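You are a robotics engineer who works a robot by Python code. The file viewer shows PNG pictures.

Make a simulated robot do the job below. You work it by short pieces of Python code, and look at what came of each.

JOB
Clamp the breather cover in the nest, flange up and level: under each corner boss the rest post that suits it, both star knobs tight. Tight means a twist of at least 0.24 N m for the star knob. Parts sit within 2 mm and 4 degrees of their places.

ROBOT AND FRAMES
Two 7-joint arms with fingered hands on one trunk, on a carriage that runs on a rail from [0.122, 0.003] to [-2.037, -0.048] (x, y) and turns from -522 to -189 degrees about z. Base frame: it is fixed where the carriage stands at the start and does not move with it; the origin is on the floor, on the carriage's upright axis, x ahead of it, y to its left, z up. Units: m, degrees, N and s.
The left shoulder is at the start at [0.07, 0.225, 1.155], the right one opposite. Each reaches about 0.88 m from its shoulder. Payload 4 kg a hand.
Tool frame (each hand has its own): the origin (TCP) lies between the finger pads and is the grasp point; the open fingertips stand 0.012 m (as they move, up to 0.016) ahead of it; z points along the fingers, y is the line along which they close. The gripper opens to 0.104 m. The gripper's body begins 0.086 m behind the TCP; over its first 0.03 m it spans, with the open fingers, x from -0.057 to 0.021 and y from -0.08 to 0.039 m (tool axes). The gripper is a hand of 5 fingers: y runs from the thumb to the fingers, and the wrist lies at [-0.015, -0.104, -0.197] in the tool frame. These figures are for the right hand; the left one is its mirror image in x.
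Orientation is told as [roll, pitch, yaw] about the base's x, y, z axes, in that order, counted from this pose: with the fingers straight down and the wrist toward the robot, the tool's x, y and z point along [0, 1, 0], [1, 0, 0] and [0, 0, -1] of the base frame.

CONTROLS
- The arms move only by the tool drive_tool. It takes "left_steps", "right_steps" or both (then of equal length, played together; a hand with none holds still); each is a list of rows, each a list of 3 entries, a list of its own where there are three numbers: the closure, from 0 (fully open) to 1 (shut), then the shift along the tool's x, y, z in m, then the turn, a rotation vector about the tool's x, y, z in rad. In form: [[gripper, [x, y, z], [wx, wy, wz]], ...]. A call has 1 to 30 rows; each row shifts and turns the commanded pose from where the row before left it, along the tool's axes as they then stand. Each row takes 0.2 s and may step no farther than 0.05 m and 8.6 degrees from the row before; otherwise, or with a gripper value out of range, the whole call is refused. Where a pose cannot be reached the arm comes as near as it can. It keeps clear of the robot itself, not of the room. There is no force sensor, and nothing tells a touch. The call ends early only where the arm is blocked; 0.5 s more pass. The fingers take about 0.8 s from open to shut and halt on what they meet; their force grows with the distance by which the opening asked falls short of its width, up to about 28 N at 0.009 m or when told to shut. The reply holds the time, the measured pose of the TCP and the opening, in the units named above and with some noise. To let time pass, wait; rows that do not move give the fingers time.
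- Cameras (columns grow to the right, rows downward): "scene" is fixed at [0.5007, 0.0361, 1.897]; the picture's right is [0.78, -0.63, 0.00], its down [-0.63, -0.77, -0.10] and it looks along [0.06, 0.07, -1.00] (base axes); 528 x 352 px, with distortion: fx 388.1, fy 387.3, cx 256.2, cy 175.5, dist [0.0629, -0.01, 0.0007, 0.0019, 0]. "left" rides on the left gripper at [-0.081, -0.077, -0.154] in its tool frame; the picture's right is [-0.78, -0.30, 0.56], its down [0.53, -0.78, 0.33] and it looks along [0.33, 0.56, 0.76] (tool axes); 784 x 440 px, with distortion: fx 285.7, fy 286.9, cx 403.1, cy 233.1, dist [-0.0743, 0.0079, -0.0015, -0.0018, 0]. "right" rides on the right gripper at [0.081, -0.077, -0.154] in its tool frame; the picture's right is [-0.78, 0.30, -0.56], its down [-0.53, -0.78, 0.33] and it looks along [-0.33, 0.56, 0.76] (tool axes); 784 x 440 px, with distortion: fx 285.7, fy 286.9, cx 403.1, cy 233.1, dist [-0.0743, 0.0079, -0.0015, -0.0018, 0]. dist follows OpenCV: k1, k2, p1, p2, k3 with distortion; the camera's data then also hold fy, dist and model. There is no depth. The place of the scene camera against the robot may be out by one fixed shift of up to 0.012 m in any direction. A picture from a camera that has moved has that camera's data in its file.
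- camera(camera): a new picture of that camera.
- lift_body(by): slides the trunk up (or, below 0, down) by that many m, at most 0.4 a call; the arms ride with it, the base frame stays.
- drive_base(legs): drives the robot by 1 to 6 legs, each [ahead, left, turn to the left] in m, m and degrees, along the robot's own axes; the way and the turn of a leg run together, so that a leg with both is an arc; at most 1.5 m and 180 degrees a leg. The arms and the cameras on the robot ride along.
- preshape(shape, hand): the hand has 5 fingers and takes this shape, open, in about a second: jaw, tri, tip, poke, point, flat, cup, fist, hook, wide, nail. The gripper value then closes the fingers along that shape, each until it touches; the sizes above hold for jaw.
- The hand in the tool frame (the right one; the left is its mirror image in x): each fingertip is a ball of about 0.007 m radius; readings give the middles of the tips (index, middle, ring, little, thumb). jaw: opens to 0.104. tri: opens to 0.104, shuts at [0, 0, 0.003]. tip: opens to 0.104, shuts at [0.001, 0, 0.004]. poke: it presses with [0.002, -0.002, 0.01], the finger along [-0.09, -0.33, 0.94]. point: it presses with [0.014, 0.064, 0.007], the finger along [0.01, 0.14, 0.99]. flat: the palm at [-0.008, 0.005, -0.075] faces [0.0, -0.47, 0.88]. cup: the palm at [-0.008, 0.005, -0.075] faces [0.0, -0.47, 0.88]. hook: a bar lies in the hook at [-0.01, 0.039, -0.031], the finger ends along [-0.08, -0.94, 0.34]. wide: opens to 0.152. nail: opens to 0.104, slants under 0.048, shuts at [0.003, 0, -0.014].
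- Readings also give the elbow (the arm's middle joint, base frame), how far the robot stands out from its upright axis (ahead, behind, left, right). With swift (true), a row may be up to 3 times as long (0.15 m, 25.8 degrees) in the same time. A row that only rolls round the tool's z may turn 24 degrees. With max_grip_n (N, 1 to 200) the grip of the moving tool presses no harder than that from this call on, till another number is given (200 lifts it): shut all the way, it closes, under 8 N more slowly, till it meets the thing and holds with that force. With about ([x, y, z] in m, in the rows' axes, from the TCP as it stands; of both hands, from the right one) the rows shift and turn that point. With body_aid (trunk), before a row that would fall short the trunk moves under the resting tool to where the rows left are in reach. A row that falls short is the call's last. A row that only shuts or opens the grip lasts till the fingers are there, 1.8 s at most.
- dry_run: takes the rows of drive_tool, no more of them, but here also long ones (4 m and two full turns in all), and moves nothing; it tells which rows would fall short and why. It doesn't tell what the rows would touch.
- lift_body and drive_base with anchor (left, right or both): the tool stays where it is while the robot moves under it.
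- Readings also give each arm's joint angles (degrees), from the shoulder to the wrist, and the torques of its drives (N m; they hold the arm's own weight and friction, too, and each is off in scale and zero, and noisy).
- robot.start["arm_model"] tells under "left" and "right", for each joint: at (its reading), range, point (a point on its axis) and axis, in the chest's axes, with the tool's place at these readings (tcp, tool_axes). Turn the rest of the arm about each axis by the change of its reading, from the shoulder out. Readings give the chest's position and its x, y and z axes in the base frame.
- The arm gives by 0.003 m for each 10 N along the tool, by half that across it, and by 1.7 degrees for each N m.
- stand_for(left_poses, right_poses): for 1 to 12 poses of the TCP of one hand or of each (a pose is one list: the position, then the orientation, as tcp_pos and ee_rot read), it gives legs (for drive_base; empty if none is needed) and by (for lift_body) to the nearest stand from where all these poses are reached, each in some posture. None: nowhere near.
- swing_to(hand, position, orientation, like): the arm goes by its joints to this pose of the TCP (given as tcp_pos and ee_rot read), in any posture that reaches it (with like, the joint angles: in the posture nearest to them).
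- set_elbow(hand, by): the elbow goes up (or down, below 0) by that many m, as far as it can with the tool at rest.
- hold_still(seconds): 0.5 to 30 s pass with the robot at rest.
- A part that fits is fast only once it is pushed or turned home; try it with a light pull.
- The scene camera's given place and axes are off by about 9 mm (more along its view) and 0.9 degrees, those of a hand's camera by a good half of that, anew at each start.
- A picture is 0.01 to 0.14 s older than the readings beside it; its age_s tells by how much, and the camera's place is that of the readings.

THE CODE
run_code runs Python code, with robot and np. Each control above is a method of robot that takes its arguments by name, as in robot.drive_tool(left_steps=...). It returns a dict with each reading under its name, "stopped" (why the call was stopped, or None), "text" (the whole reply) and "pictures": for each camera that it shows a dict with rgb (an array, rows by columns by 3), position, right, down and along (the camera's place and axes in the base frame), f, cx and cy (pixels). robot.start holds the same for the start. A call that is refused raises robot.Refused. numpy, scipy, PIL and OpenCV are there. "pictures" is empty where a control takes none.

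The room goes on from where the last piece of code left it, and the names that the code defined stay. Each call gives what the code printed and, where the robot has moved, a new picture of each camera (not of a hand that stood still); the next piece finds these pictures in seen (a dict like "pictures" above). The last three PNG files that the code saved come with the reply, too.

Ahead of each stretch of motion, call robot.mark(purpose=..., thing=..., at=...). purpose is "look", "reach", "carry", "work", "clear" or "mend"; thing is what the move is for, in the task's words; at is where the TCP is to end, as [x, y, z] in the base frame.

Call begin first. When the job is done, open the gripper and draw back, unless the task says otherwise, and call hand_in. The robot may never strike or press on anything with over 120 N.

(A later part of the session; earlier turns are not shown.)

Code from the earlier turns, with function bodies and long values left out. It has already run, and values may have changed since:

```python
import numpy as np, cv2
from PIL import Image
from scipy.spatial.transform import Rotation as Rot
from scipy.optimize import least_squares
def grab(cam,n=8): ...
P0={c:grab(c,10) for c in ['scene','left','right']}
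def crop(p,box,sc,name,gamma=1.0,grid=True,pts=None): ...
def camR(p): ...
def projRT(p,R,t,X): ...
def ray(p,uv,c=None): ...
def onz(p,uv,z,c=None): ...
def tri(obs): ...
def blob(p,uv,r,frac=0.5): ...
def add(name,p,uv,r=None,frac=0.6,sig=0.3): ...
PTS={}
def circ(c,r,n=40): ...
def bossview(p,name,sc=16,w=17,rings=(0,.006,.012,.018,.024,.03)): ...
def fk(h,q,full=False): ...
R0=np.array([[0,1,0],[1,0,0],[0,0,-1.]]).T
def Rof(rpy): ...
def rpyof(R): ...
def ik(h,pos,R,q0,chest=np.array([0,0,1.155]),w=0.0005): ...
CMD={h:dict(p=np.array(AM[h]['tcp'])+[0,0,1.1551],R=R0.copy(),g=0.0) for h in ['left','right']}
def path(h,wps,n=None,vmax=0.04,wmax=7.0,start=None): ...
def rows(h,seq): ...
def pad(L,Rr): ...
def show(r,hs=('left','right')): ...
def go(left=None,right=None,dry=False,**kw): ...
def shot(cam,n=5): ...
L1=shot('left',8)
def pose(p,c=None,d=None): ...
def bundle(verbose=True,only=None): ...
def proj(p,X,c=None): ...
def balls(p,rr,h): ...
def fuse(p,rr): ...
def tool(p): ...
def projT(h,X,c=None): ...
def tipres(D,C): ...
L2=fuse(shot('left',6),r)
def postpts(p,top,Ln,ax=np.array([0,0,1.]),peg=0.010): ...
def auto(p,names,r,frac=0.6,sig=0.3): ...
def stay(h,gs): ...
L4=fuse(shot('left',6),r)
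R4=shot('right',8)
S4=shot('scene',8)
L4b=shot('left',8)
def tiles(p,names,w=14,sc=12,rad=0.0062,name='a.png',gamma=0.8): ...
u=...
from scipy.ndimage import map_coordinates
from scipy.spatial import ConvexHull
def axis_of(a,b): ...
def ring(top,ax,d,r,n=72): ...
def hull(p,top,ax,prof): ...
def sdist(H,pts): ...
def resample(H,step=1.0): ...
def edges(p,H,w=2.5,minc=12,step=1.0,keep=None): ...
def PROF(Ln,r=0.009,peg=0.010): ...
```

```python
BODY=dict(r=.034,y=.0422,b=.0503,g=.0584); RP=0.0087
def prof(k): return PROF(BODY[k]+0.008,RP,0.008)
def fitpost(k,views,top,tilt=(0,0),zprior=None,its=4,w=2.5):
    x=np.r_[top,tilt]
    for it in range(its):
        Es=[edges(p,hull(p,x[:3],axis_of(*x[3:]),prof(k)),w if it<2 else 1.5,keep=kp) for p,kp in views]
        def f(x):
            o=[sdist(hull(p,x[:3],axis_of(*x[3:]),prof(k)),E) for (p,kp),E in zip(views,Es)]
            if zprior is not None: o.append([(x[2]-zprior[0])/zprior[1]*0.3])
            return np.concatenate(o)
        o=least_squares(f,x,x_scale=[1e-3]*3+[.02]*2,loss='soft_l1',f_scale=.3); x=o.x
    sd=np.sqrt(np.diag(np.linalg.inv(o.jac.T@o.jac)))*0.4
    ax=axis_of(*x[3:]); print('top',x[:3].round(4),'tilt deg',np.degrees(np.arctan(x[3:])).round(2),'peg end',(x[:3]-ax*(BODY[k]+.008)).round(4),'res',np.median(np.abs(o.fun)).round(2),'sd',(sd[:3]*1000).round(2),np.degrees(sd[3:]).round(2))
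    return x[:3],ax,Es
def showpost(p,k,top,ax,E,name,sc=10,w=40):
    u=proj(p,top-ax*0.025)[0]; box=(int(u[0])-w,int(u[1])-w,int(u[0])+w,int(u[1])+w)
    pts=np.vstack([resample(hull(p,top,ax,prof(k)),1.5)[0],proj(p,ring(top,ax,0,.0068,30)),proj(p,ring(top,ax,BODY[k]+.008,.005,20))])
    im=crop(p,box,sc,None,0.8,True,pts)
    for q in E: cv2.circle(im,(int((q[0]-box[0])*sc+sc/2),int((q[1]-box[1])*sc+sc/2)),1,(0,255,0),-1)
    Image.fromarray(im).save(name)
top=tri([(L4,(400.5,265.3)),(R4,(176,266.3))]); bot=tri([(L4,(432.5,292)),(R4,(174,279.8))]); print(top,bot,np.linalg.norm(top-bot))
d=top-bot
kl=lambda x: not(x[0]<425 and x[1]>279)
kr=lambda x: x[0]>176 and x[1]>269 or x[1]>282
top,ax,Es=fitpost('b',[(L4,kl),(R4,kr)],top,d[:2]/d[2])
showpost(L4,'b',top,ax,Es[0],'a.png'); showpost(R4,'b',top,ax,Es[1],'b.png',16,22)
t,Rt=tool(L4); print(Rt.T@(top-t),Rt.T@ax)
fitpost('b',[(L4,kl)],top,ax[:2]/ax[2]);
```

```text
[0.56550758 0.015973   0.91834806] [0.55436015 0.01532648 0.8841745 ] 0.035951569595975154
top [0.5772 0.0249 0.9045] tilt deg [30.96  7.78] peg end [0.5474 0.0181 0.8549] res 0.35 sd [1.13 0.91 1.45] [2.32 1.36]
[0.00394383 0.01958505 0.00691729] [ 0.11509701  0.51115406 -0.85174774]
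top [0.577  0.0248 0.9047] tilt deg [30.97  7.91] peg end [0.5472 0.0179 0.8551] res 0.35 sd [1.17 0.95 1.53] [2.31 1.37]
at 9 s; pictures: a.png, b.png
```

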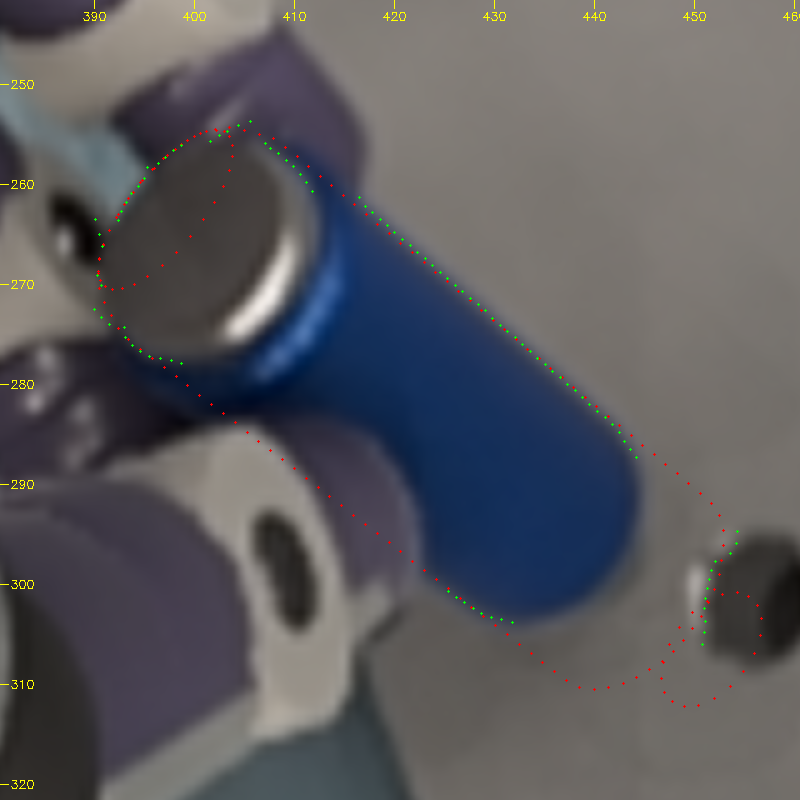

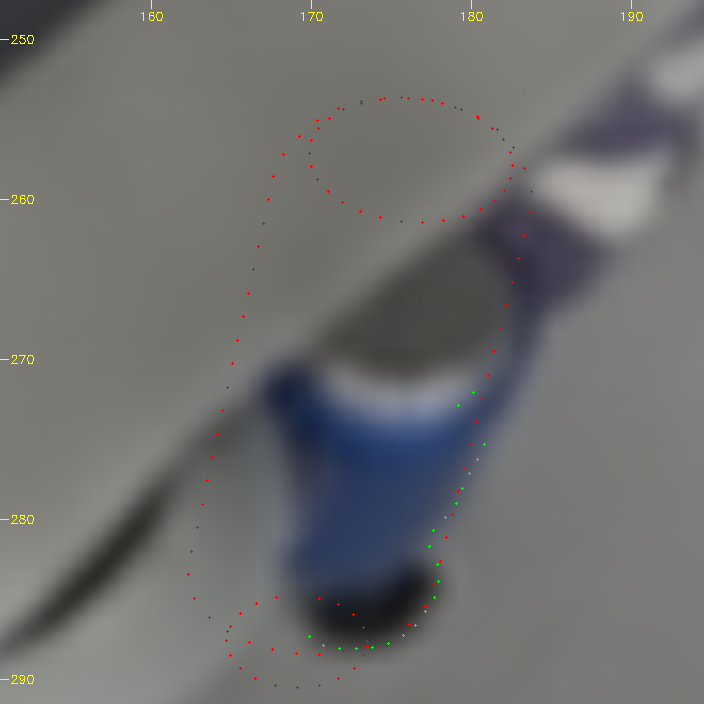

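```python
for z in (0.918,0.921,0.924,0.927):
    top=onz(L4,[(400.5,265.3)],z); t0,d0=ray(L4,[(432.5,292)]); d0=d0[0]
    b_=(top-t0)@d0; lam=b_+np.sqrt(b_**2-((top-t0)@(top-t0)-0.0498**2)); bot=t0+lam*d0
    print(z,top.round(4),bot.round(4),np.degrees(np.arctan((top-bot)[:2]/(top-bot)[2])).round(1),proj(R4,top).round(1),proj(R4,bot).round(1))
    if z==0.924: ini=(top,(top-bot)[:2]/(top-bot)[2])
kl=lambda x: not(x[0]<425 and x[1]>272) and not (403<x[0]<417 and x[1]<265)
top,ax,Es=fitpost('b',[(L4,kl)],*ini,w=1.5)
showpost(L4,'b',top,ax,Es[0],'a.png'); showpost(R4,'b',top,ax,[],'b.png',16,22)
t,Rt=tool(L4); print(Rt.T@(top-t),Rt.T@ax)
```

```text
0.918 [0.5657 0.0162 0.918 ] [0.5597 0.0227 0.869 ] [ 7.  -7.6] [[176.  266.2]] [[170.9 276. ]]
0.921 [0.5639 0.0146 0.921 ] [0.5584 0.0215 0.872 ] [ 6.4 -8. ] [[176.  267.5]] [[171.  276.8]]
0.924 [0.5622 0.0131 0.924 ] [0.5572 0.0203 0.875 ] [ 5.7 -8.3] [[176.1 268.8]] [[171.1 277.6]]
0.927 [0.5604 0.0116 0.927 ] [0.556 0.019 0.878] [ 5.1 -8.6] [[176.1 270.1]] [[171.2 278.4]]
top [0.5651 0.0161 0.919 ] tilt deg [ 8.01 -5.99] peg end [0.557  0.0221 0.8616] res 0.05 sd [1.21 0.84 1.69] [0.83 0.35]
[-0.00488178  0.00747145 -0.0076064 ] [-0.10488588  0.13888821 -0.98473804]
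at 9 s; pictures: a.png, b.png
```

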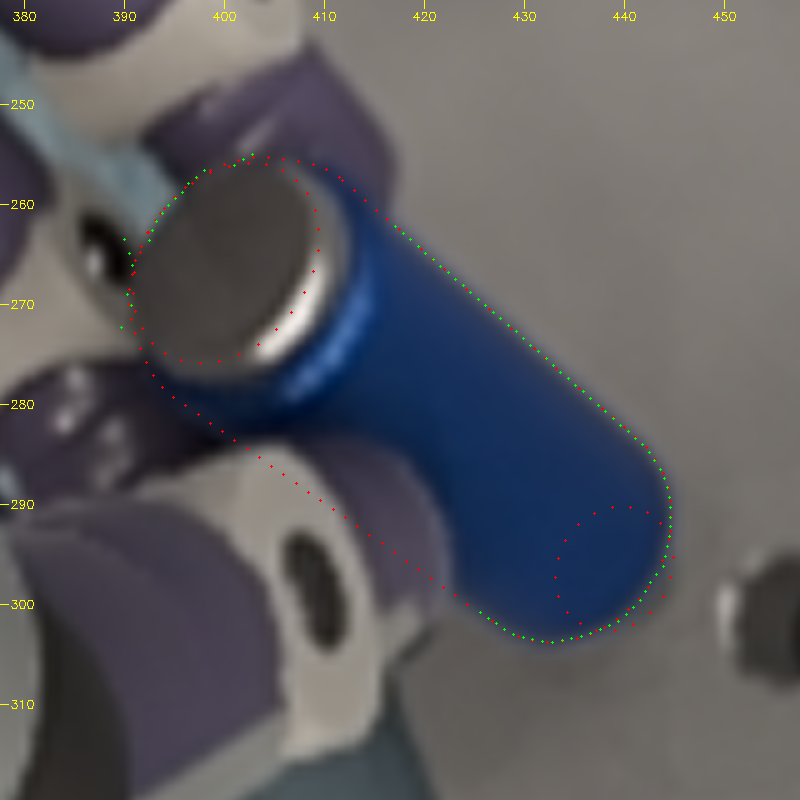

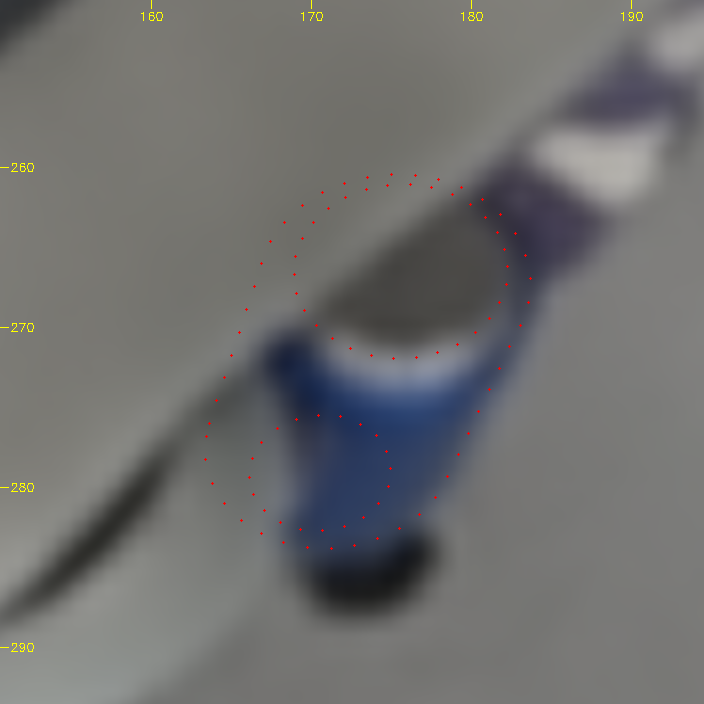

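```python
kr=lambda x: x[0]>176 and 270<x[1]<281
top,ax,Es=fitpost('b',[(L4,kl),(R4,kr)],top,ax[:2]/ax[2],zprior=(0.9205,0.001),w=1.5)
def alignR(ax):
    v=np.cross(ax,[0,0,1.]); return Rot.from_rotvec(v/np.linalg.norm(v)*np.arccos(ax[2])).as_matrix()
t,Rt=tool(L4); pegT=Rt.T@(top-ax*(BODY['b']+.008)-t); axT=Rt.T@ax; topT=Rt.T@(top-t)
Rn=alignR(ax)@CMD['left']['R']
tgt=PTS['hNL']+[0,0,0.008]-Rn@pegT; print(pegT,tgt,rpyof(Rn))
robot.mark(purpose='carry',thing='blue rest post',at=(tgt-[0,0,0.016]).tolist())
Lq=path('left',[(tgt,Rn,1)],n=5); Lq+=Lq[-1:]
r=go(left=Lq)
L5=fuse(shot('left',6),r); R5=shot('right',6); R5['position']=P0['right']['position'].copy(); R5['d']=P0['right']['d'].copy()
print(tool(L5)[0])
tiles(L5,['hFL','hNL','hFR','hNR'],w=15,sc=12,name='c.png')
t,Rt=tool(L5)
showpost(L5,'b',t+Rt@topT,Rt@axT,[],'a.png'); showpost(R5,'b',t+Rt@topT,Rt@axT,[],'b.png',16,22)
```

```text
top [0.5637 0.0151 0.9209] tilt deg [ 7.14 -6.39] peg end [0.5565 0.0215 0.8634] res 0.09 sd [0.59 0.41 0.81] [0.43 0.23]
[ 0.00065816 -0.00109351  0.0479898 ] [0.55069206 0.02425573 0.89098461] [-6.38598606 -7.09847682  0.39650137]
left tcp [0.5508, 0.0244, 0.8891] cmd [0.5507 0.0243 0.891 ] rot [-6.2, -7.1, 0.5] cmd [-6.4 -7.1  0.4] gap 0.0023
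   tips [[-0.0069, 0.0159, 0.0051], [0.0107, -0.0037, 0.0019], [0.027, 0.0018, -0.0001], [0.0423, 0.0044, -0.0121], [0.0004, -0.0089, 0.0019]]
   q [42.5, 18.1, -51.0, 112.7, 12.7, -93.5, 58.1] tau [14.6, -1.75, 5.15, 4.59, -0.54, 0.55, -0.05]
stopped None clock 10.1 chest [-0.0, -0.0002, 1.1541]
[0.55022261 0.02475223 0.88961107]
at 10 s; pictures: scene, left, c.png, a.png, b.png
```

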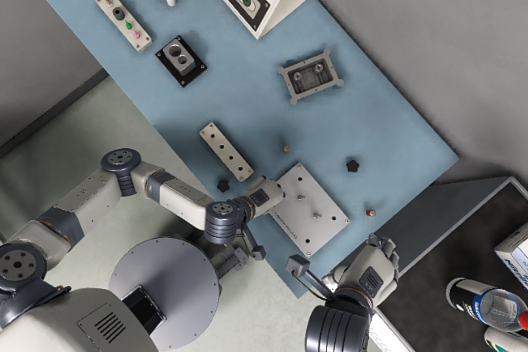

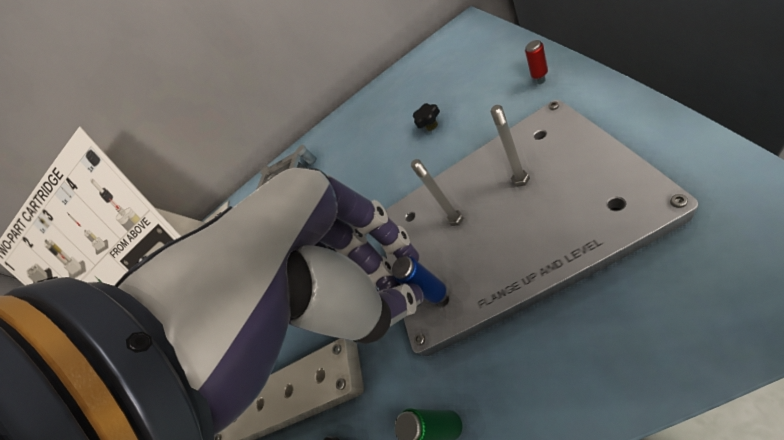

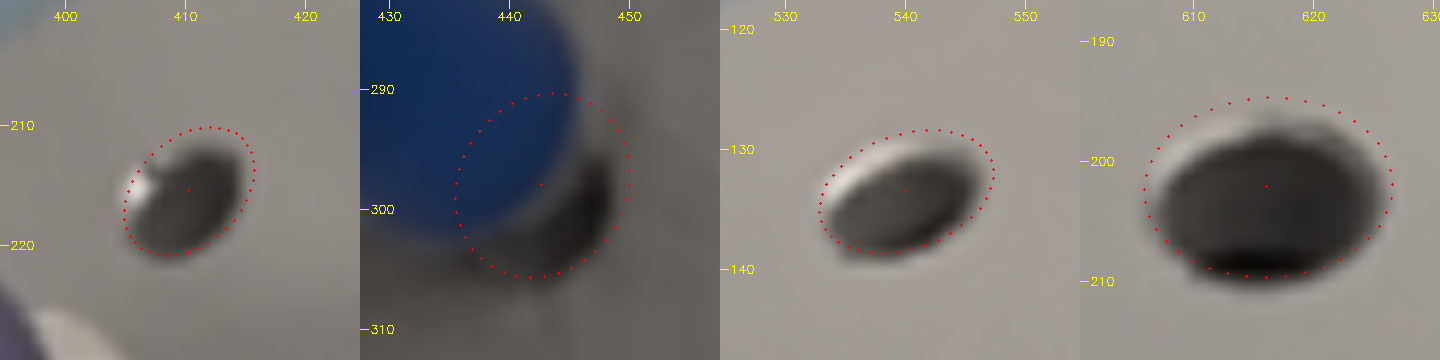

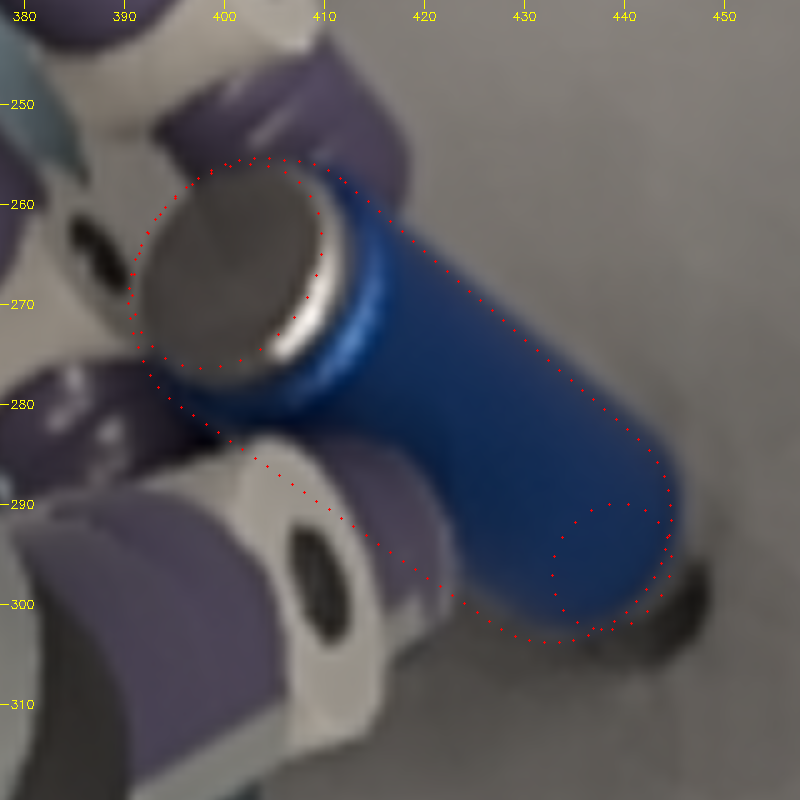

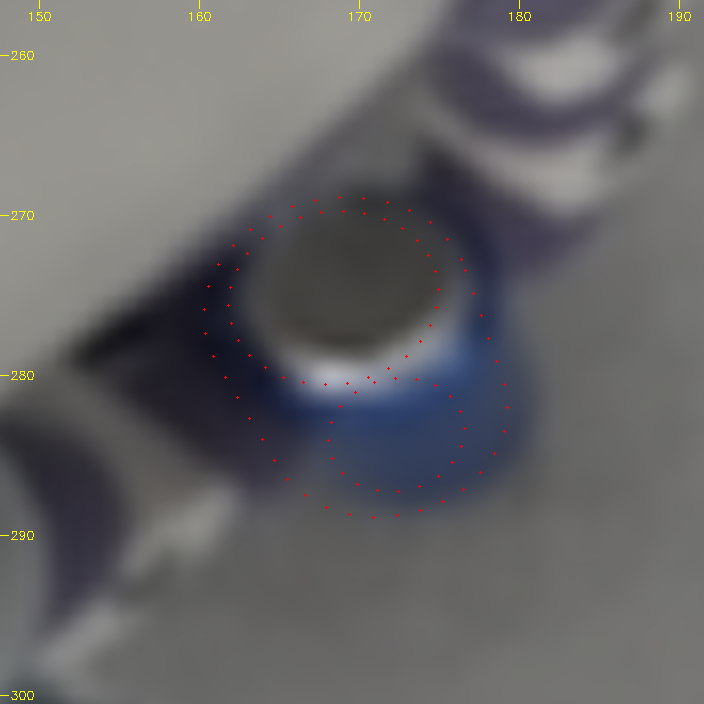

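```python
for n,u in dict(hFL=(410.0,216.4),hFR=(539.9,134.7),hNR=(616.2,203.6)).items(): add(n,L5,u,sig=.3)
bundle(only=['hFL','hNL','hFR','hNR'])
R5['d']=P0['right']['d'].copy()
print([ (blob(R5,proj(R5,PTS[n])[0],7,.6)-blob(P0['right'],proj(R5,PTS[n])[0],7,.6)).round(2) for n in ['hFR','hNR']])
t,Rt=tool(L5); print(t)
kr=lambda x: x[0]>169 and x[1]>279
top,ax,Es=fitpost('b',[(L5,kl),(R5,kr)],t+Rt@topT+[.0005,-.001,0],(Rt@axT)[:2],zprior=((t+Rt@topT)[2],0.001),w=1.8)
showpost(L5,'b',top,ax,Es[0],'a.png'); showpost(R5,'b',top,ax,Es[1],'b.png',16,22)
print(PTS['hNL'])
```

```text
hFL [0.6516 0.0229 0.8342] [[0.1, -0.0], [-0.1, -0.2], [0.1, -0.1], [-0.0, 0.0], [0.1, 0.0]]
hNL [0.556  0.0204 0.8342] [[0.1, 0.0], [-0.1, -0.0], [0.0, -0.0], [-0.0, -0.0]]
hFR [ 0.655  -0.1184  0.8342] [[0.0, 0.1], [0.1, -0.0], [-0.1, 0.5], [0.0, 0.1], [0.0, -0.1]]
hNR [ 0.5595 -0.121   0.8342] [[-0.1, 0.1], [0.1, 0.1], [0.0, 0.1], [-0.1, -0.1]]
cost 21.5 {'scene': ([-0.4, 5.7, -9.0], [-0.22, 0.31, -0.26]), 'left': ([0.1, 2.9, 6.2], [-0.14, -0.17, 0.06]), 'right': ([-0.2, -2.1, -4.4], [-0.53, -0.05, -0.06])}
[('l', [-0.4, 0.1, -0.1], [0.01, 0.02, 0.01]), ('l', [0.3, -0.2, 0.1], [-0.02, -0.02, -0.0]), ('l', [0.1, -0.2, 0.1], [-0.01, -0.01, -0.02]), ('l', [-0.1, 0.5, 0.1], [0.01, -0.01, 0.03])]
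[array([0.02, 0.01]), array([0.04, 0.02])]
[0.55054695 0.02448959 0.88975412]
top [0.5555 0.0199 0.8995] tilt deg [-1.8   0.77] peg end [0.5573 0.0191 0.8412] res 0.12 sd [0.49 0.25 0.53] [0.37 0.23]
[0.555981   0.02043304 0.83419508]
at 10 s; pictures: a.png, b.png
```

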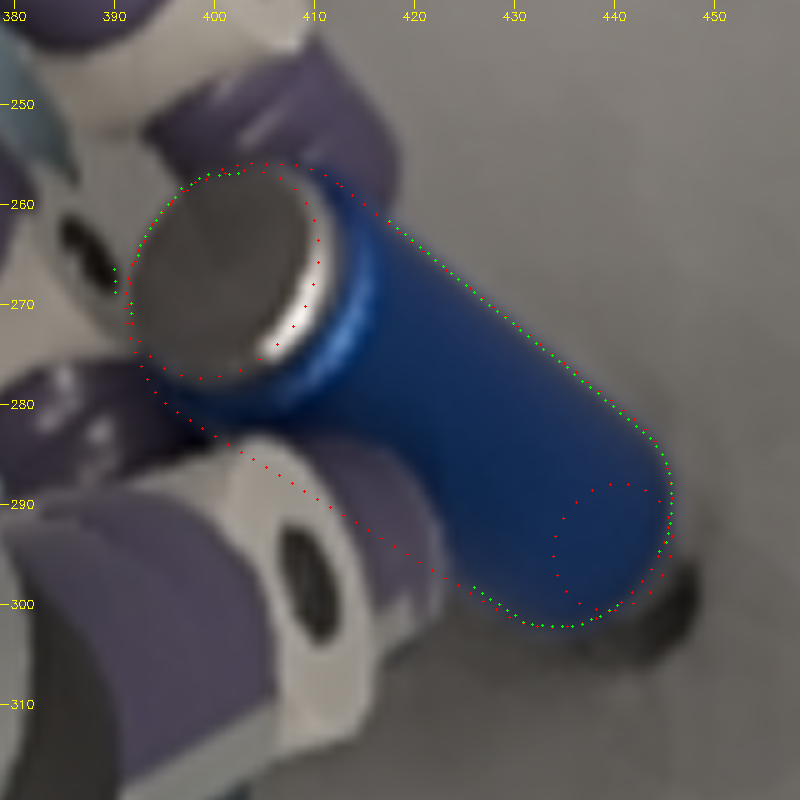

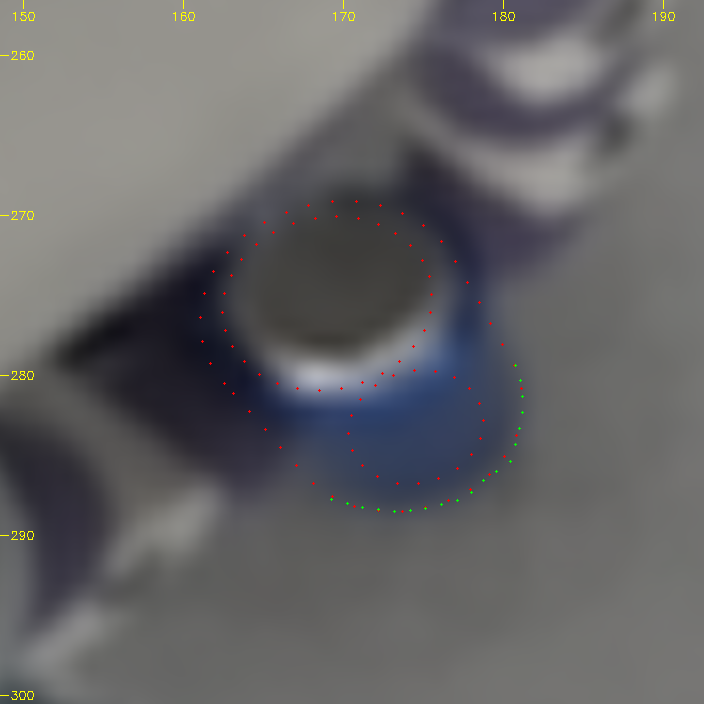

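```python
def about(h,c,dR,dp):
    """commanded pose after turning by dR about the point c and shifting by dp"""
    return c+dR@(CMD[h]['p']-c)+dp, dR@CMD[h]['R']
peg=top-ax*(BODY['b']+.008)
ax2=axis_of(ax[0]*0.7,ax[1]*0.9)
dp=PTS['hNL']-peg; print(dp)
p1,R1_=about('left',peg,alignR(ax2),np.r_[dp[:2],-0.002])
Lq=[(p1,R1_,1),(p1+[0,0,-.002],R1_,1),(p1+[0,0,-.005],R1_,1),(p1+[0,0,-.008],R1_,1),(p1+[0,0,-.011],R1_,1),(p1+[0,0,-.013],R1_,1)]
r=go(left=Lq)
def rshot():
    p=shot('right',6); p['position']=P0['right']['position'].copy(); p['d']=P0['right']['d'].copy(); return p
L6=fuse(shot('left',6),r); R6=rshot(); print(tool(L6)[0])
seat=PTS['hNL']+[0,0,BODY['b']]; Z=np.array([0,0,1.])
showpost(L6,'b',seat,Z,[],'a.png'); showpost(R6,'b',seat,Z,[],'b.png',16,22)
tiles(L6,['hFL','hNL','hFR','hNR'],w=15,sc=12,name='c.png')
```

```text
[-0.00131189  0.00130517 -0.00700387]
left tcp [0.5512, 0.0252, 0.8763] cmd [0.5505 0.025  0.8762] rot [-5.6, -5.9, 0.1] cmd [-5.7 -5.8  0.3] gap 0.0016
   tips [[-0.0048, 0.0173, 0.0048], [0.0103, -0.0052, 0.0002], [0.027, 0.0018, -0.0001], [0.0423, 0.0044, -0.0121], [-0.0042, -0.0082, 0.0038]]
   q [41.7, 18.0, -51.4, 111.5, 12.7, -92.8, 57.9] tau [13.07, -0.86, 4.91, 4.85, -0.52, 0.66, 0.01]
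stopped None clock 11.7 chest [-0.0002, 0.0, 1.1541]
[0.55068637 0.02501289 0.87672263]
at 12 s; pictures: scene, left, a.png, b.png, c.png
```

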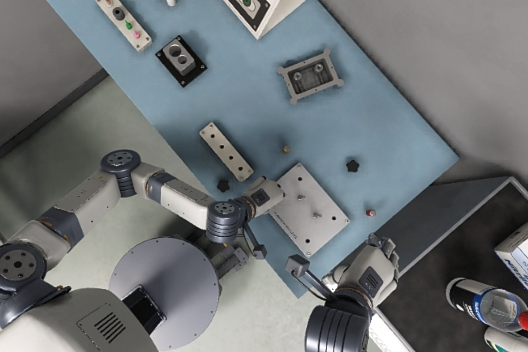

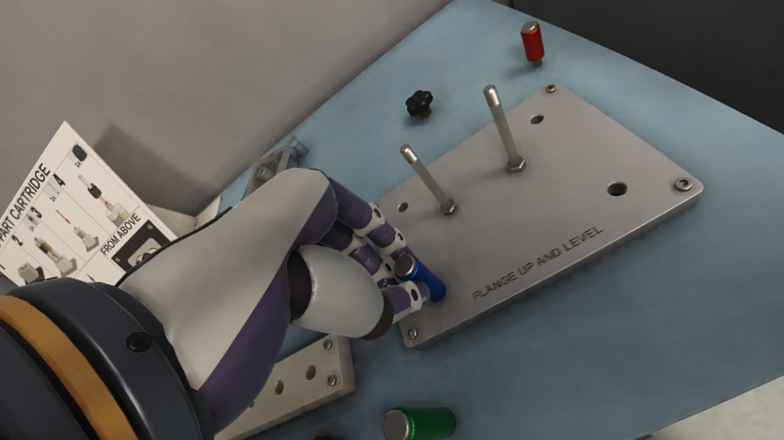

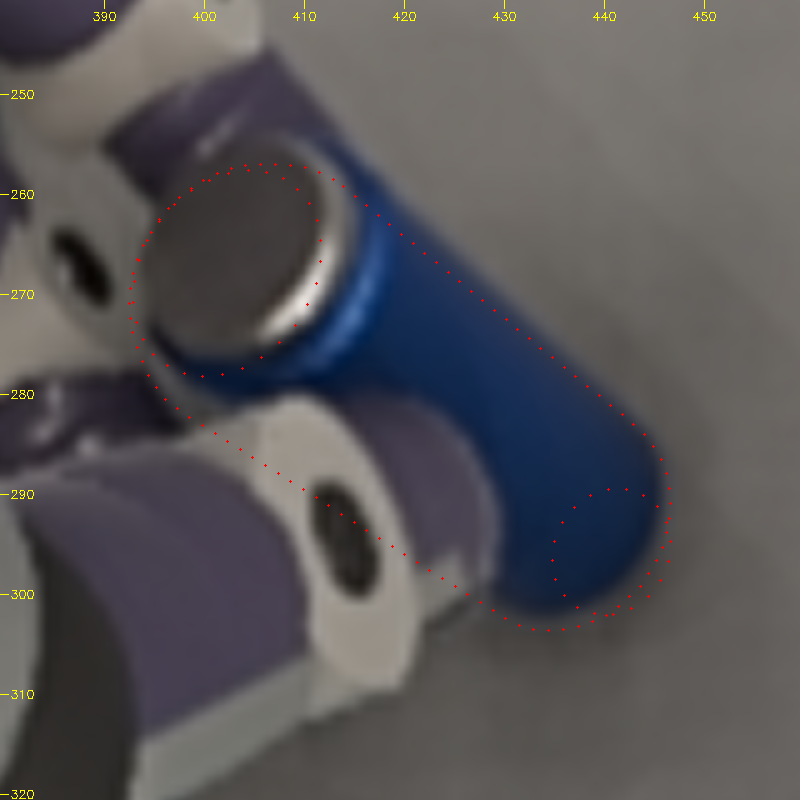

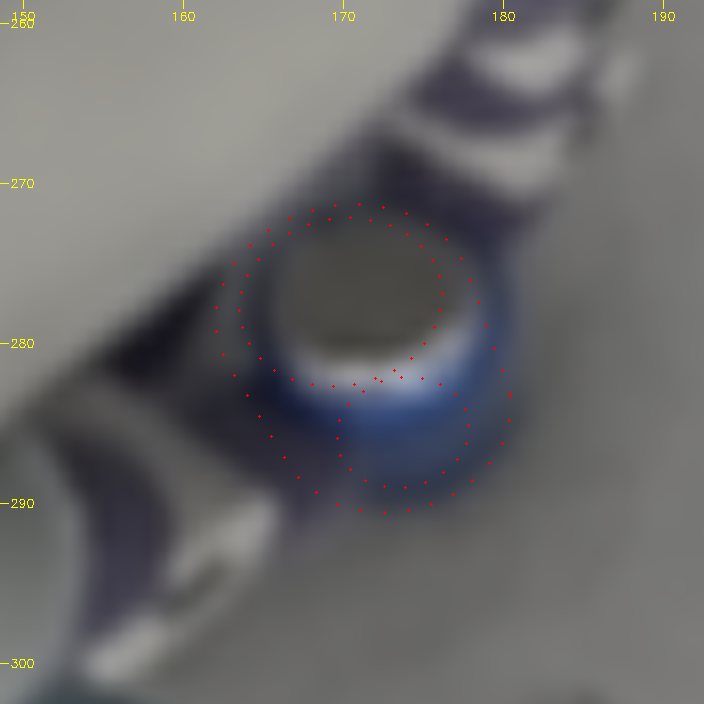

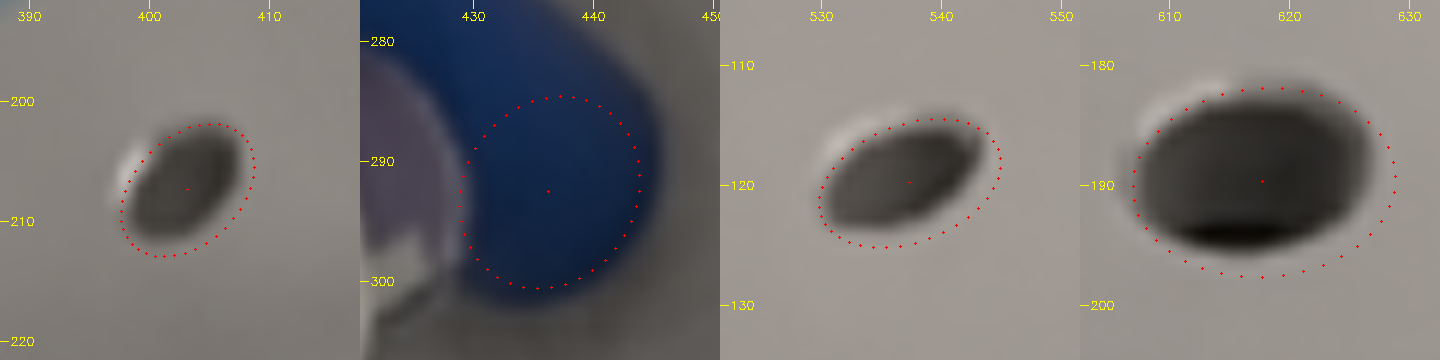

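```python
robot.mark(purpose='clear',thing='blue rest post',at=[0.553,0.035,0.935])
p0=CMD['left']['p']; Rc=CMD['left']['R']
Lq=stay('left',[0.85,0.7,0.55])+path('left',[(p0+[0,0,0.025],Rc,0.5),((0.555,0.04,0.945),R0,0.4)],n=5,start=dict(p=p0,R=Rc,g=0.55))
r=go(left=Lq)
L7=fuse(shot('left',6),r); R7=rshot()
showpost(L7,'b',seat,Z,[],'a.png'); showpost(R7,'b',seat,Z,[],'b.png',16,22)
tiles(L7,['hFL','hNL','hFR','hNR'],w=15,sc=12,name='c.png')
```

```text
left tcp [0.5556, 0.0402, 0.9444] cmd [0.555 0.04  0.945] rot [-0.2, 0.3, 0.0] cmd [ 0.  0. -0.] gap 0.0623
   tips [[-0.0076, 0.0373, 0.0044], [0.0102, 0.038, 0.0041], [0.0268, 0.0387, 0.0005], [0.0425, 0.0405, -0.0114], [-0.0004, -0.0392, 0.0032]]
   q [52.3, 14.8, -47.4, 108.8, 22.5, -107.3, 52.6] tau [15.32, -2.12, 4.88, 3.98, -0.53, 0.46, -0.04]
stopped None clock 15.1 chest [-0.0012, -0.0007, 1.1559]
at 15 s; pictures: scene, left, a.png, b.png, c.png
```

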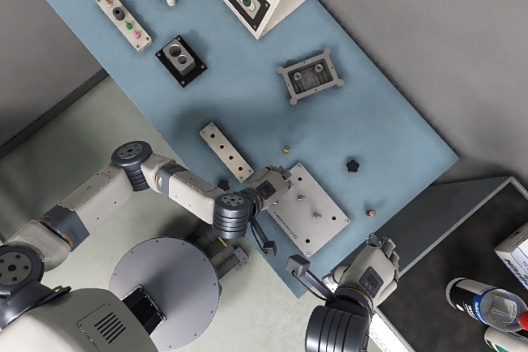

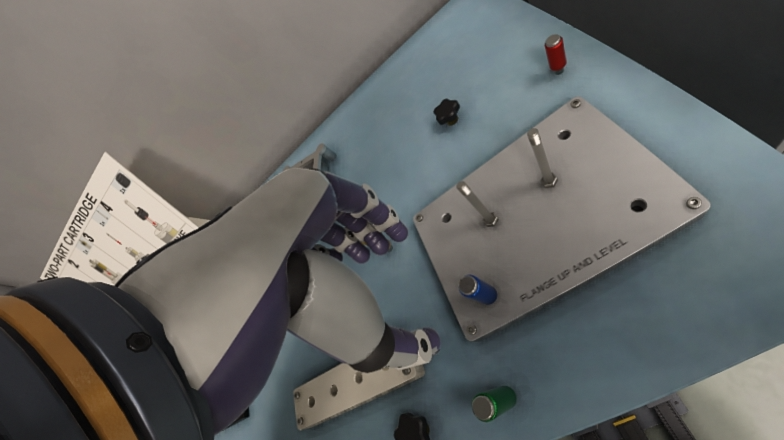

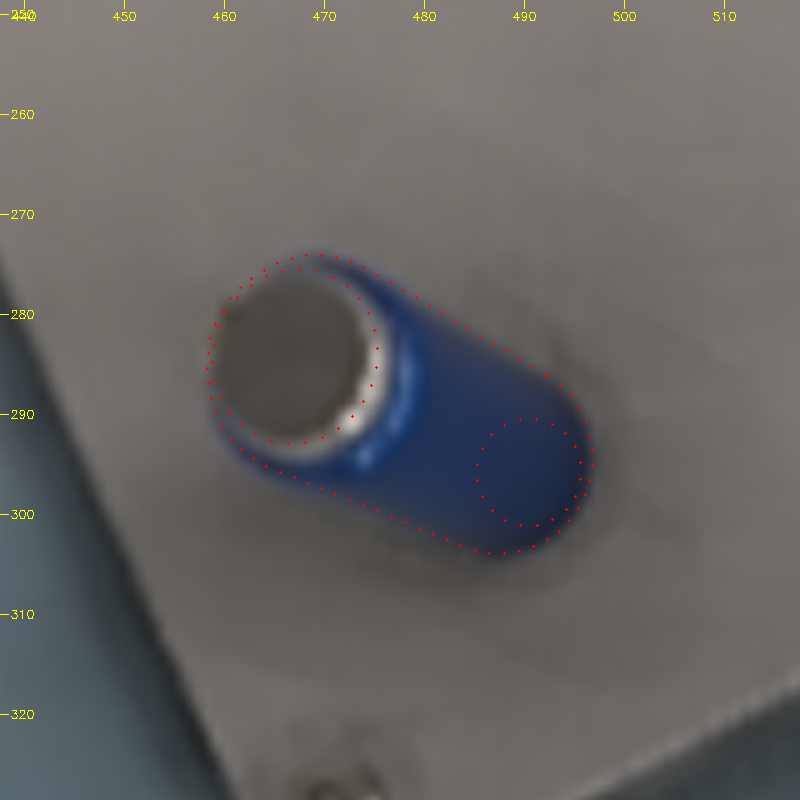

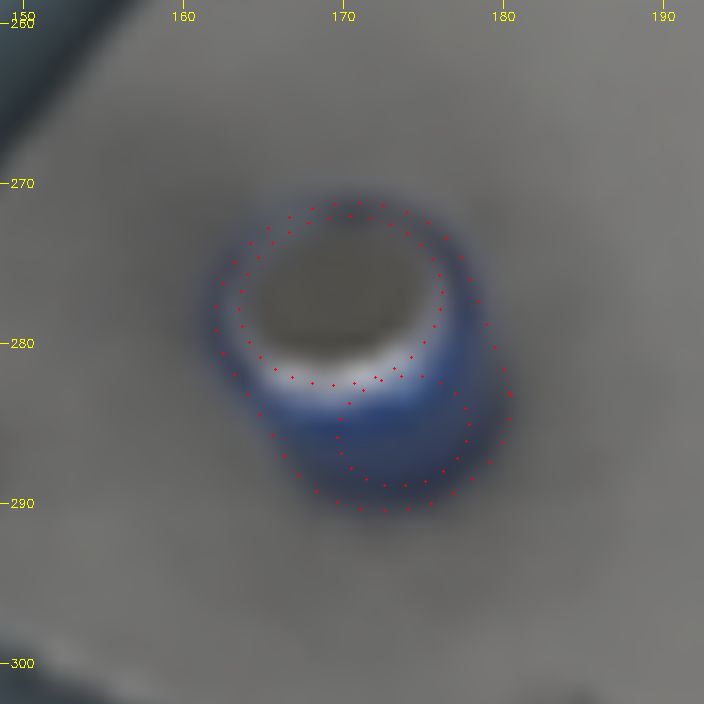

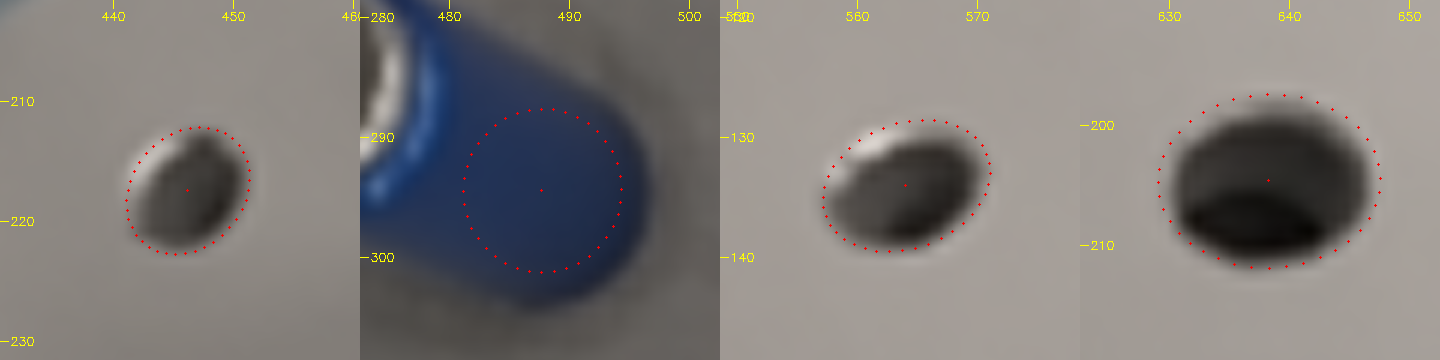

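```python
for n,u in dict(hFL=(446.1,217.5),hFR=(564.0,134.4),hNR=(638.4,204.9)).items(): add(n,L7,u,sig=.3)
for n,u in dict(hFL=(402.6,206.5),hFR=(536.6,118.9),hNR=(616.7,188.7)).items(): add(n,L6,u,sig=.3)
bundle(only=['hFL','hNL','hFR','hNR','yT'])
y=PTS['yT']
robot.mark(purpose='reach',thing='yellow rest post',at=[y[0],y[1],y[2]-0.009])
r=robot.preshape(shape='tri',hand='left'); CMD['left']['g']=0.0; show(r,['left'])
Lq=path('left',[((0.63,0.09,0.94),R0,0.35),((y[0],y[1],0.900),R0,0.66)],n=7); Lq+=Lq[-1:]
r=go(left=Lq)
L8=fuse(shot('left',6),r)
crop(L8,(335,215,485,355),7,'a.png',0.8,pts=np.vstack([resample(hull(L8,y,Z,prof('y')),1.5)[0]]))
```

```text
hFL [0.6512 0.0227 0.835 ] [[0.1, -0.0], [-0.1, -0.2], [0.1, -0.1], [-0.0, -0.0], [0.1, -0.0], [0.1, 0.1], [-0.0, 0.1]]
hNL [0.5557 0.0202 0.835 ] [[0.1, 0.0], [-0.1, -0.0], [0.0, -0.0], [-0.0, -0.0]]
hFR [ 0.6546 -0.1186  0.8351] [[-0.0, 0.1], [0.1, -0.0], [-0.1, 0.5], [0.0, 0.1], [0.0, -0.1], [0.0, -0.2], [-0.0, 0.1]]
hNR [ 0.5592 -0.1211  0.835 ] [[-0.1, 0.1], [0.1, 0.1], [-0.0, 0.1], [-0.1, -0.1], [-0.1, -0.0], [0.1, -0.0]]
yT [0.6715 0.1098 0.8704] [[-0.1, 0.2], [0.1, 0.2], [-0.7, -0.0], [0.1, 0.0]]
cost 23.5 {'scene': ([-0.6, 6.2, -9.3], [-0.21, 0.31, -0.27]), 'left': ([0.1, 2.9, 5.5], [-0.14, -0.17, 0.04]), 'right': ([0.1, -1.8, -4.9], [-0.51, -0.04, -0.06])}
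[('l', [0.2, 0.0, 0.1], [-0.0, -0.02, 0.0]), ('l', [-0.5, -0.1, -0.2], [-0.0, 0.03, -0.0]), ('l', [0.1, -0.2, 0.1], [-0.01, -0.01, -0.02]), ('l', [-0.1, 0.5, 0.1], [0.01, -0.01, 0.03])]
left tcp [0.5554, 0.04, 0.944] cmd [0.555 0.04  0.945] rot [-0.1, 0.2, 0.0] cmd [ 0.  0. -0.] gap 0.0971
   tips [[-0.0093, 0.0581, 0.0033], [0.0087, 0.058, 0.0032], [0.0257, -0.0081, -0.053], [0.037, -0.0096, -0.0577], [-0.0008, -0.0596, 0.0014]]
   q [52.3, 14.8, -47.5, 108.8, 22.4, -107.3, 52.6] tau [15.39, -1.67, 5.25, 4.31, -0.54, 0.61, -0.05]
stopped None clock 16.0 chest [-0.0012, -0.0006, 1.1559]
left tcp [0.6715, 0.1098, 0.8997] cmd [0.6715 0.1098 0.9   ] rot [-0.1, 0.3, 0.0] cmd [0. 0. 0.] gap 0.0344
   tips [[-0.009, 0.0212, 0.0026], [0.0092, 0.022, 0.0033], [0.0251, -0.0073, -0.0571], [0.036, -0.0076, -0.0628], [0.0003, -0.0219, 0.0018]]
   q [54.6, 18.8, -44.3, 85.8, 25.7, -86.3, 39.7] tau [18.24, -0.06, 5.72, 5.48, -0.49, 0.65, 0.08]
stopped None clock 18.3 chest [-0.0012, -0.0006, 1.1555]
at 18 s; pictures: scene, left, a.png
```

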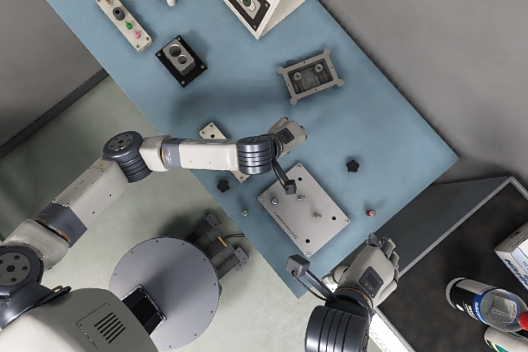

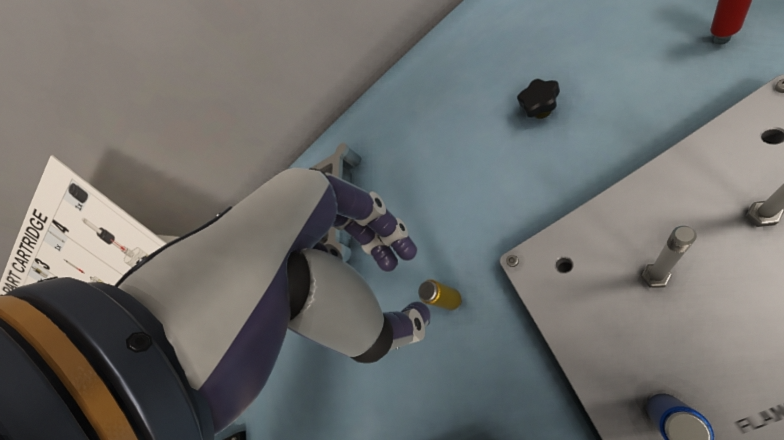

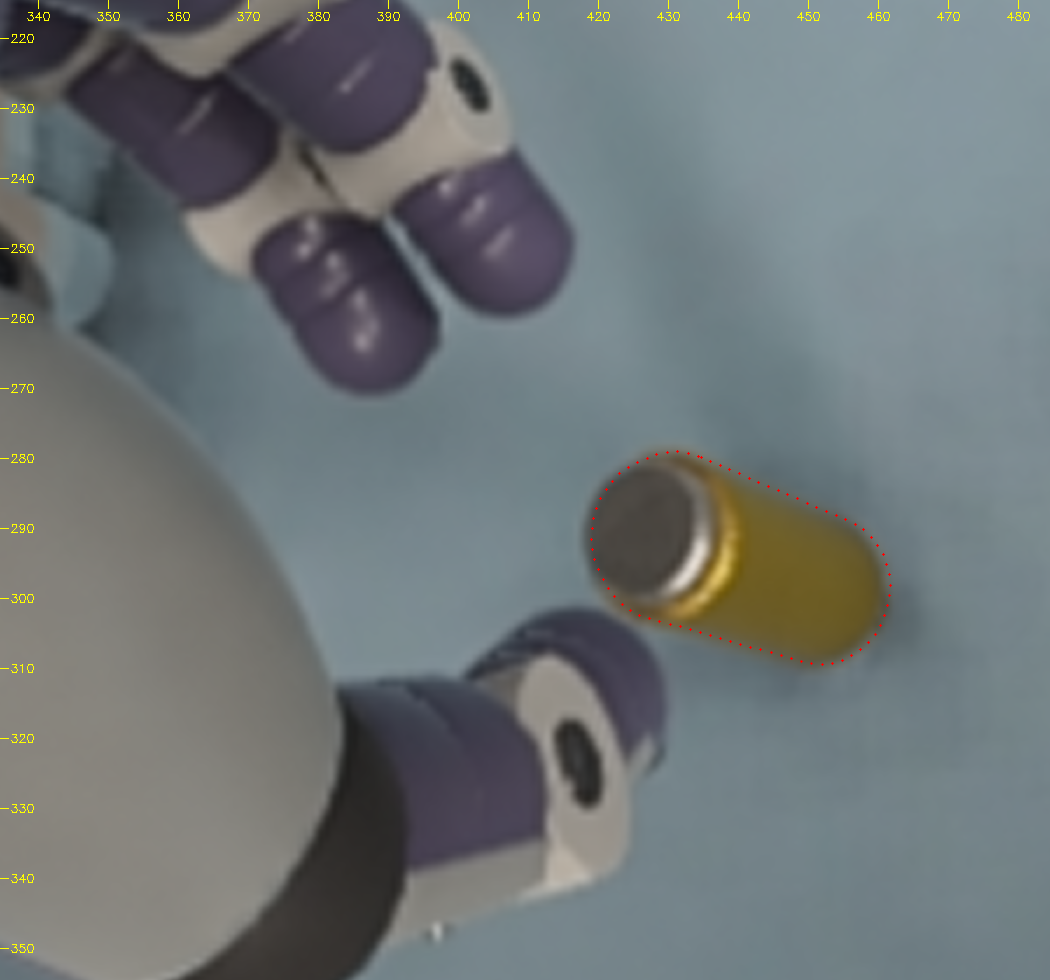

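```python
def fitupright(k,p,top,keep=None,w=2.0):
    x=top[:2].copy()
    for it in range(3):
        E=edges(p,hull(p,np.r_[x,top[2]],Z,prof(k)),w,keep=keep)
        x=least_squares(lambda x:sdist(hull(p,np.r_[x,top[2]],Z,prof(k)),E),x,x_scale=1e-3,loss='soft_l1',f_scale=.3).x
    return np.r_[x,top[2]]
y2=fitupright('y',L8,y); t,Rt=tool(L8); print(y2,t)
tg=CMD['left']['p']+(y2-t)+[-0.001,0,-0.009]; print(tg)
robot.mark(purpose='reach',thing='yellow rest post',at=tg.tolist())
Lq=path('left',[(tg,R0,0.68)],n=4); Lq+=[(tg,R0,g) for g in (0.72,0.8,1.0)]
r=go(left=Lq,max_grip_n=8)
L9=fuse(shot('left',6),r); print(tool(L9)[0])
crop(L9,(335,215,485,355),7,'a.png',0.8,pts=np.vstack([resample(hull(L9,y2,Z,prof('y')),1.5)[0]]))
```

```text
[0.67165961 0.11051746 0.8704403 ] [0.67136254 0.11014481 0.90024975]
[0.67077461 0.11015892 0.86119055]
left tcp [0.6702, 0.1086, 0.8615] cmd [0.6708 0.1102 0.8612] rot [-0.2, 0.2, 0.0] cmd [0. 0. 0.] gap 0.0121
   tips [[-0.009, 0.013, 0.004], [0.0088, 0.0118, 0.0039], [0.0255, -0.0066, -0.0553], [0.036, -0.0076, -0.0628], [0.0001, -0.0141, 0.0028]]
   q [51.2, 18.8, -45.3, 84.4, 23.6, -82.0, 40.2] tau [17.65, 0.03, 4.87, 5.01, -0.4, 0.68, 0.0]
stopped None clock 21.5 chest [-0.0012, -0.0006, 1.1554]
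[0.67032969 0.10905244 0.86186431]
at 22 s; pictures: scene, left, a.png
```

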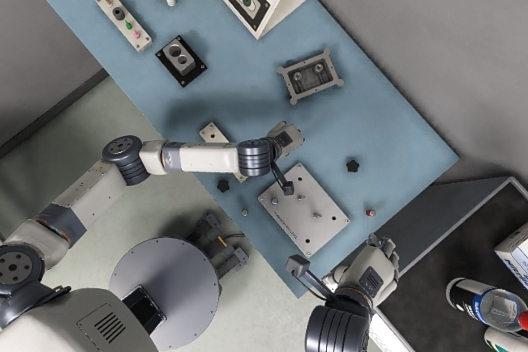

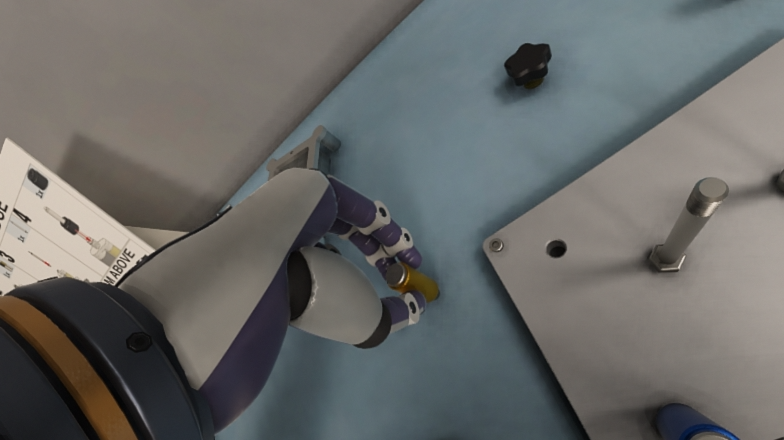

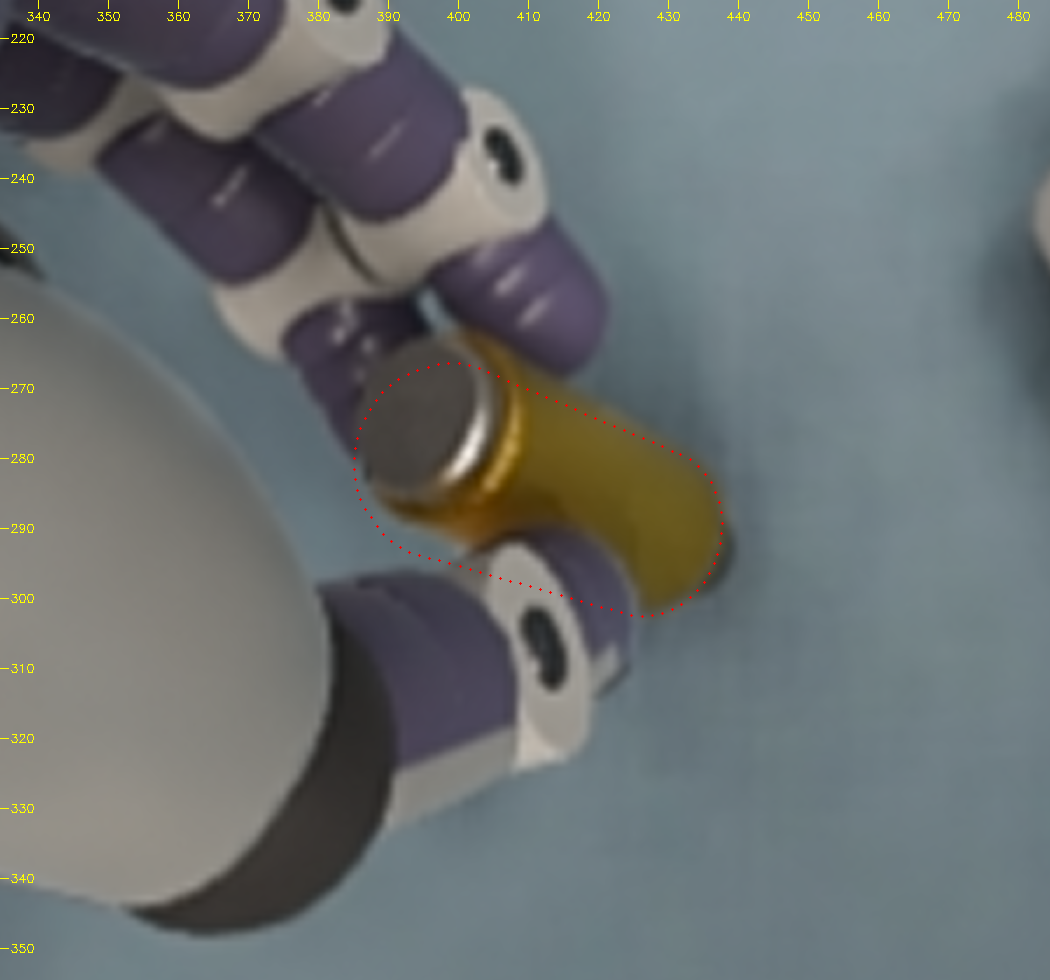

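```python
kl=lambda x: not(400<x[0]<427 and x[1]>285) and not (404<x[0]<418 and x[1]<273) and not(x[0]>436 and x[1]>288)
top0=onz(L9,[(394.3,274.2)],y2[2]); print(top0)
top,ax,Es=fitpost('y',[(L9,kl)],top0,(top0-y2)[:2]/0.05,zprior=(y2[2],0.0005),w=1.8)
showpost(L9,'y',top,ax,Es[0],'a.png')
t,Rt=tool(L9); pegT=Rt.T@(top-ax*(BODY['y']+.008)-t); axT=Rt.T@ax; topT=Rt.T@(top-t); print(topT,pegT)
Rn=alignR(ax)@CMD['left']['R']
tgt=PTS['hFL']+[0,0,0.010]-Rn@pegT; print(tgt,rpyof(Rn))
robot.mark(purpose='carry',thing='yellow rest post',at=(tgt-[0,0,0.018]).tolist())
p0=CMD['left']['p']
Lq=path('left',[(p0+[0,-0.002,0.022],R0,1),((p0+tgt)/2*[1,1,0]+[0,0,0.903],None,1),(tgt+[0,0.004,0.010],Rn,1),(tgt,Rn,1)],n=9); Lq+=Lq[-1:]
r=go(left=Lq)
L10=fuse(shot('left',6),r); R10=rshot()
t,Rt=tool(L10); print(t)
showpost(L10,'y',t+Rt@topT,Rt@axT,[],'a.png'); showpost(R10,'y',t+Rt@topT,Rt@axT,[],'b.png',16,22)
tiles(L10,['hFL','hFR','sL','sR'],w=18,sc=10,name='c.png')
```

```text
[0.67432131 0.10938912 0.8704403 ]
top [0.6752 0.11   0.87  ] tilt deg [ 4.85 -0.45] peg end [0.6709 0.1104 0.82  ] res 0.17 sd [0.57 0.59 0.85] [0.46 0.49]
[ 0.00091431  0.00484347 -0.00812871] [0.0014037  0.00068247 0.04189615]
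[0.64701372 0.02157862 0.88673093] [-0.44961153 -4.84722811  0.01903004]
left tcp [0.6478, 0.02, 0.8872] cmd [0.647  0.0216 0.8867] rot [-0.5, -5.0, 0.1] cmd [-0.4 -4.8  0. ] gap 0.012
   tips [[-0.009, 0.013, 0.004], [0.0091, 0.0111, 0.0034], [0.0243, -0.0038, -0.0667], [0.0366, -0.004, -0.069], [0.0, -0.0124, 0.0035]]
   q [52.3, 11.0, -50.6, 88.6, 15.2, -86.6, 49.4] tau [17.07, -1.17, 5.06, 5.29, -0.52, 0.67, -0.02]
stopped None clock 23.8 chest [-0.0013, -0.0006, 1.1555]
[0.64754564 0.02059109 0.88774642]
at 24 s; pictures: scene, left, a.png, b.png, c.png
```

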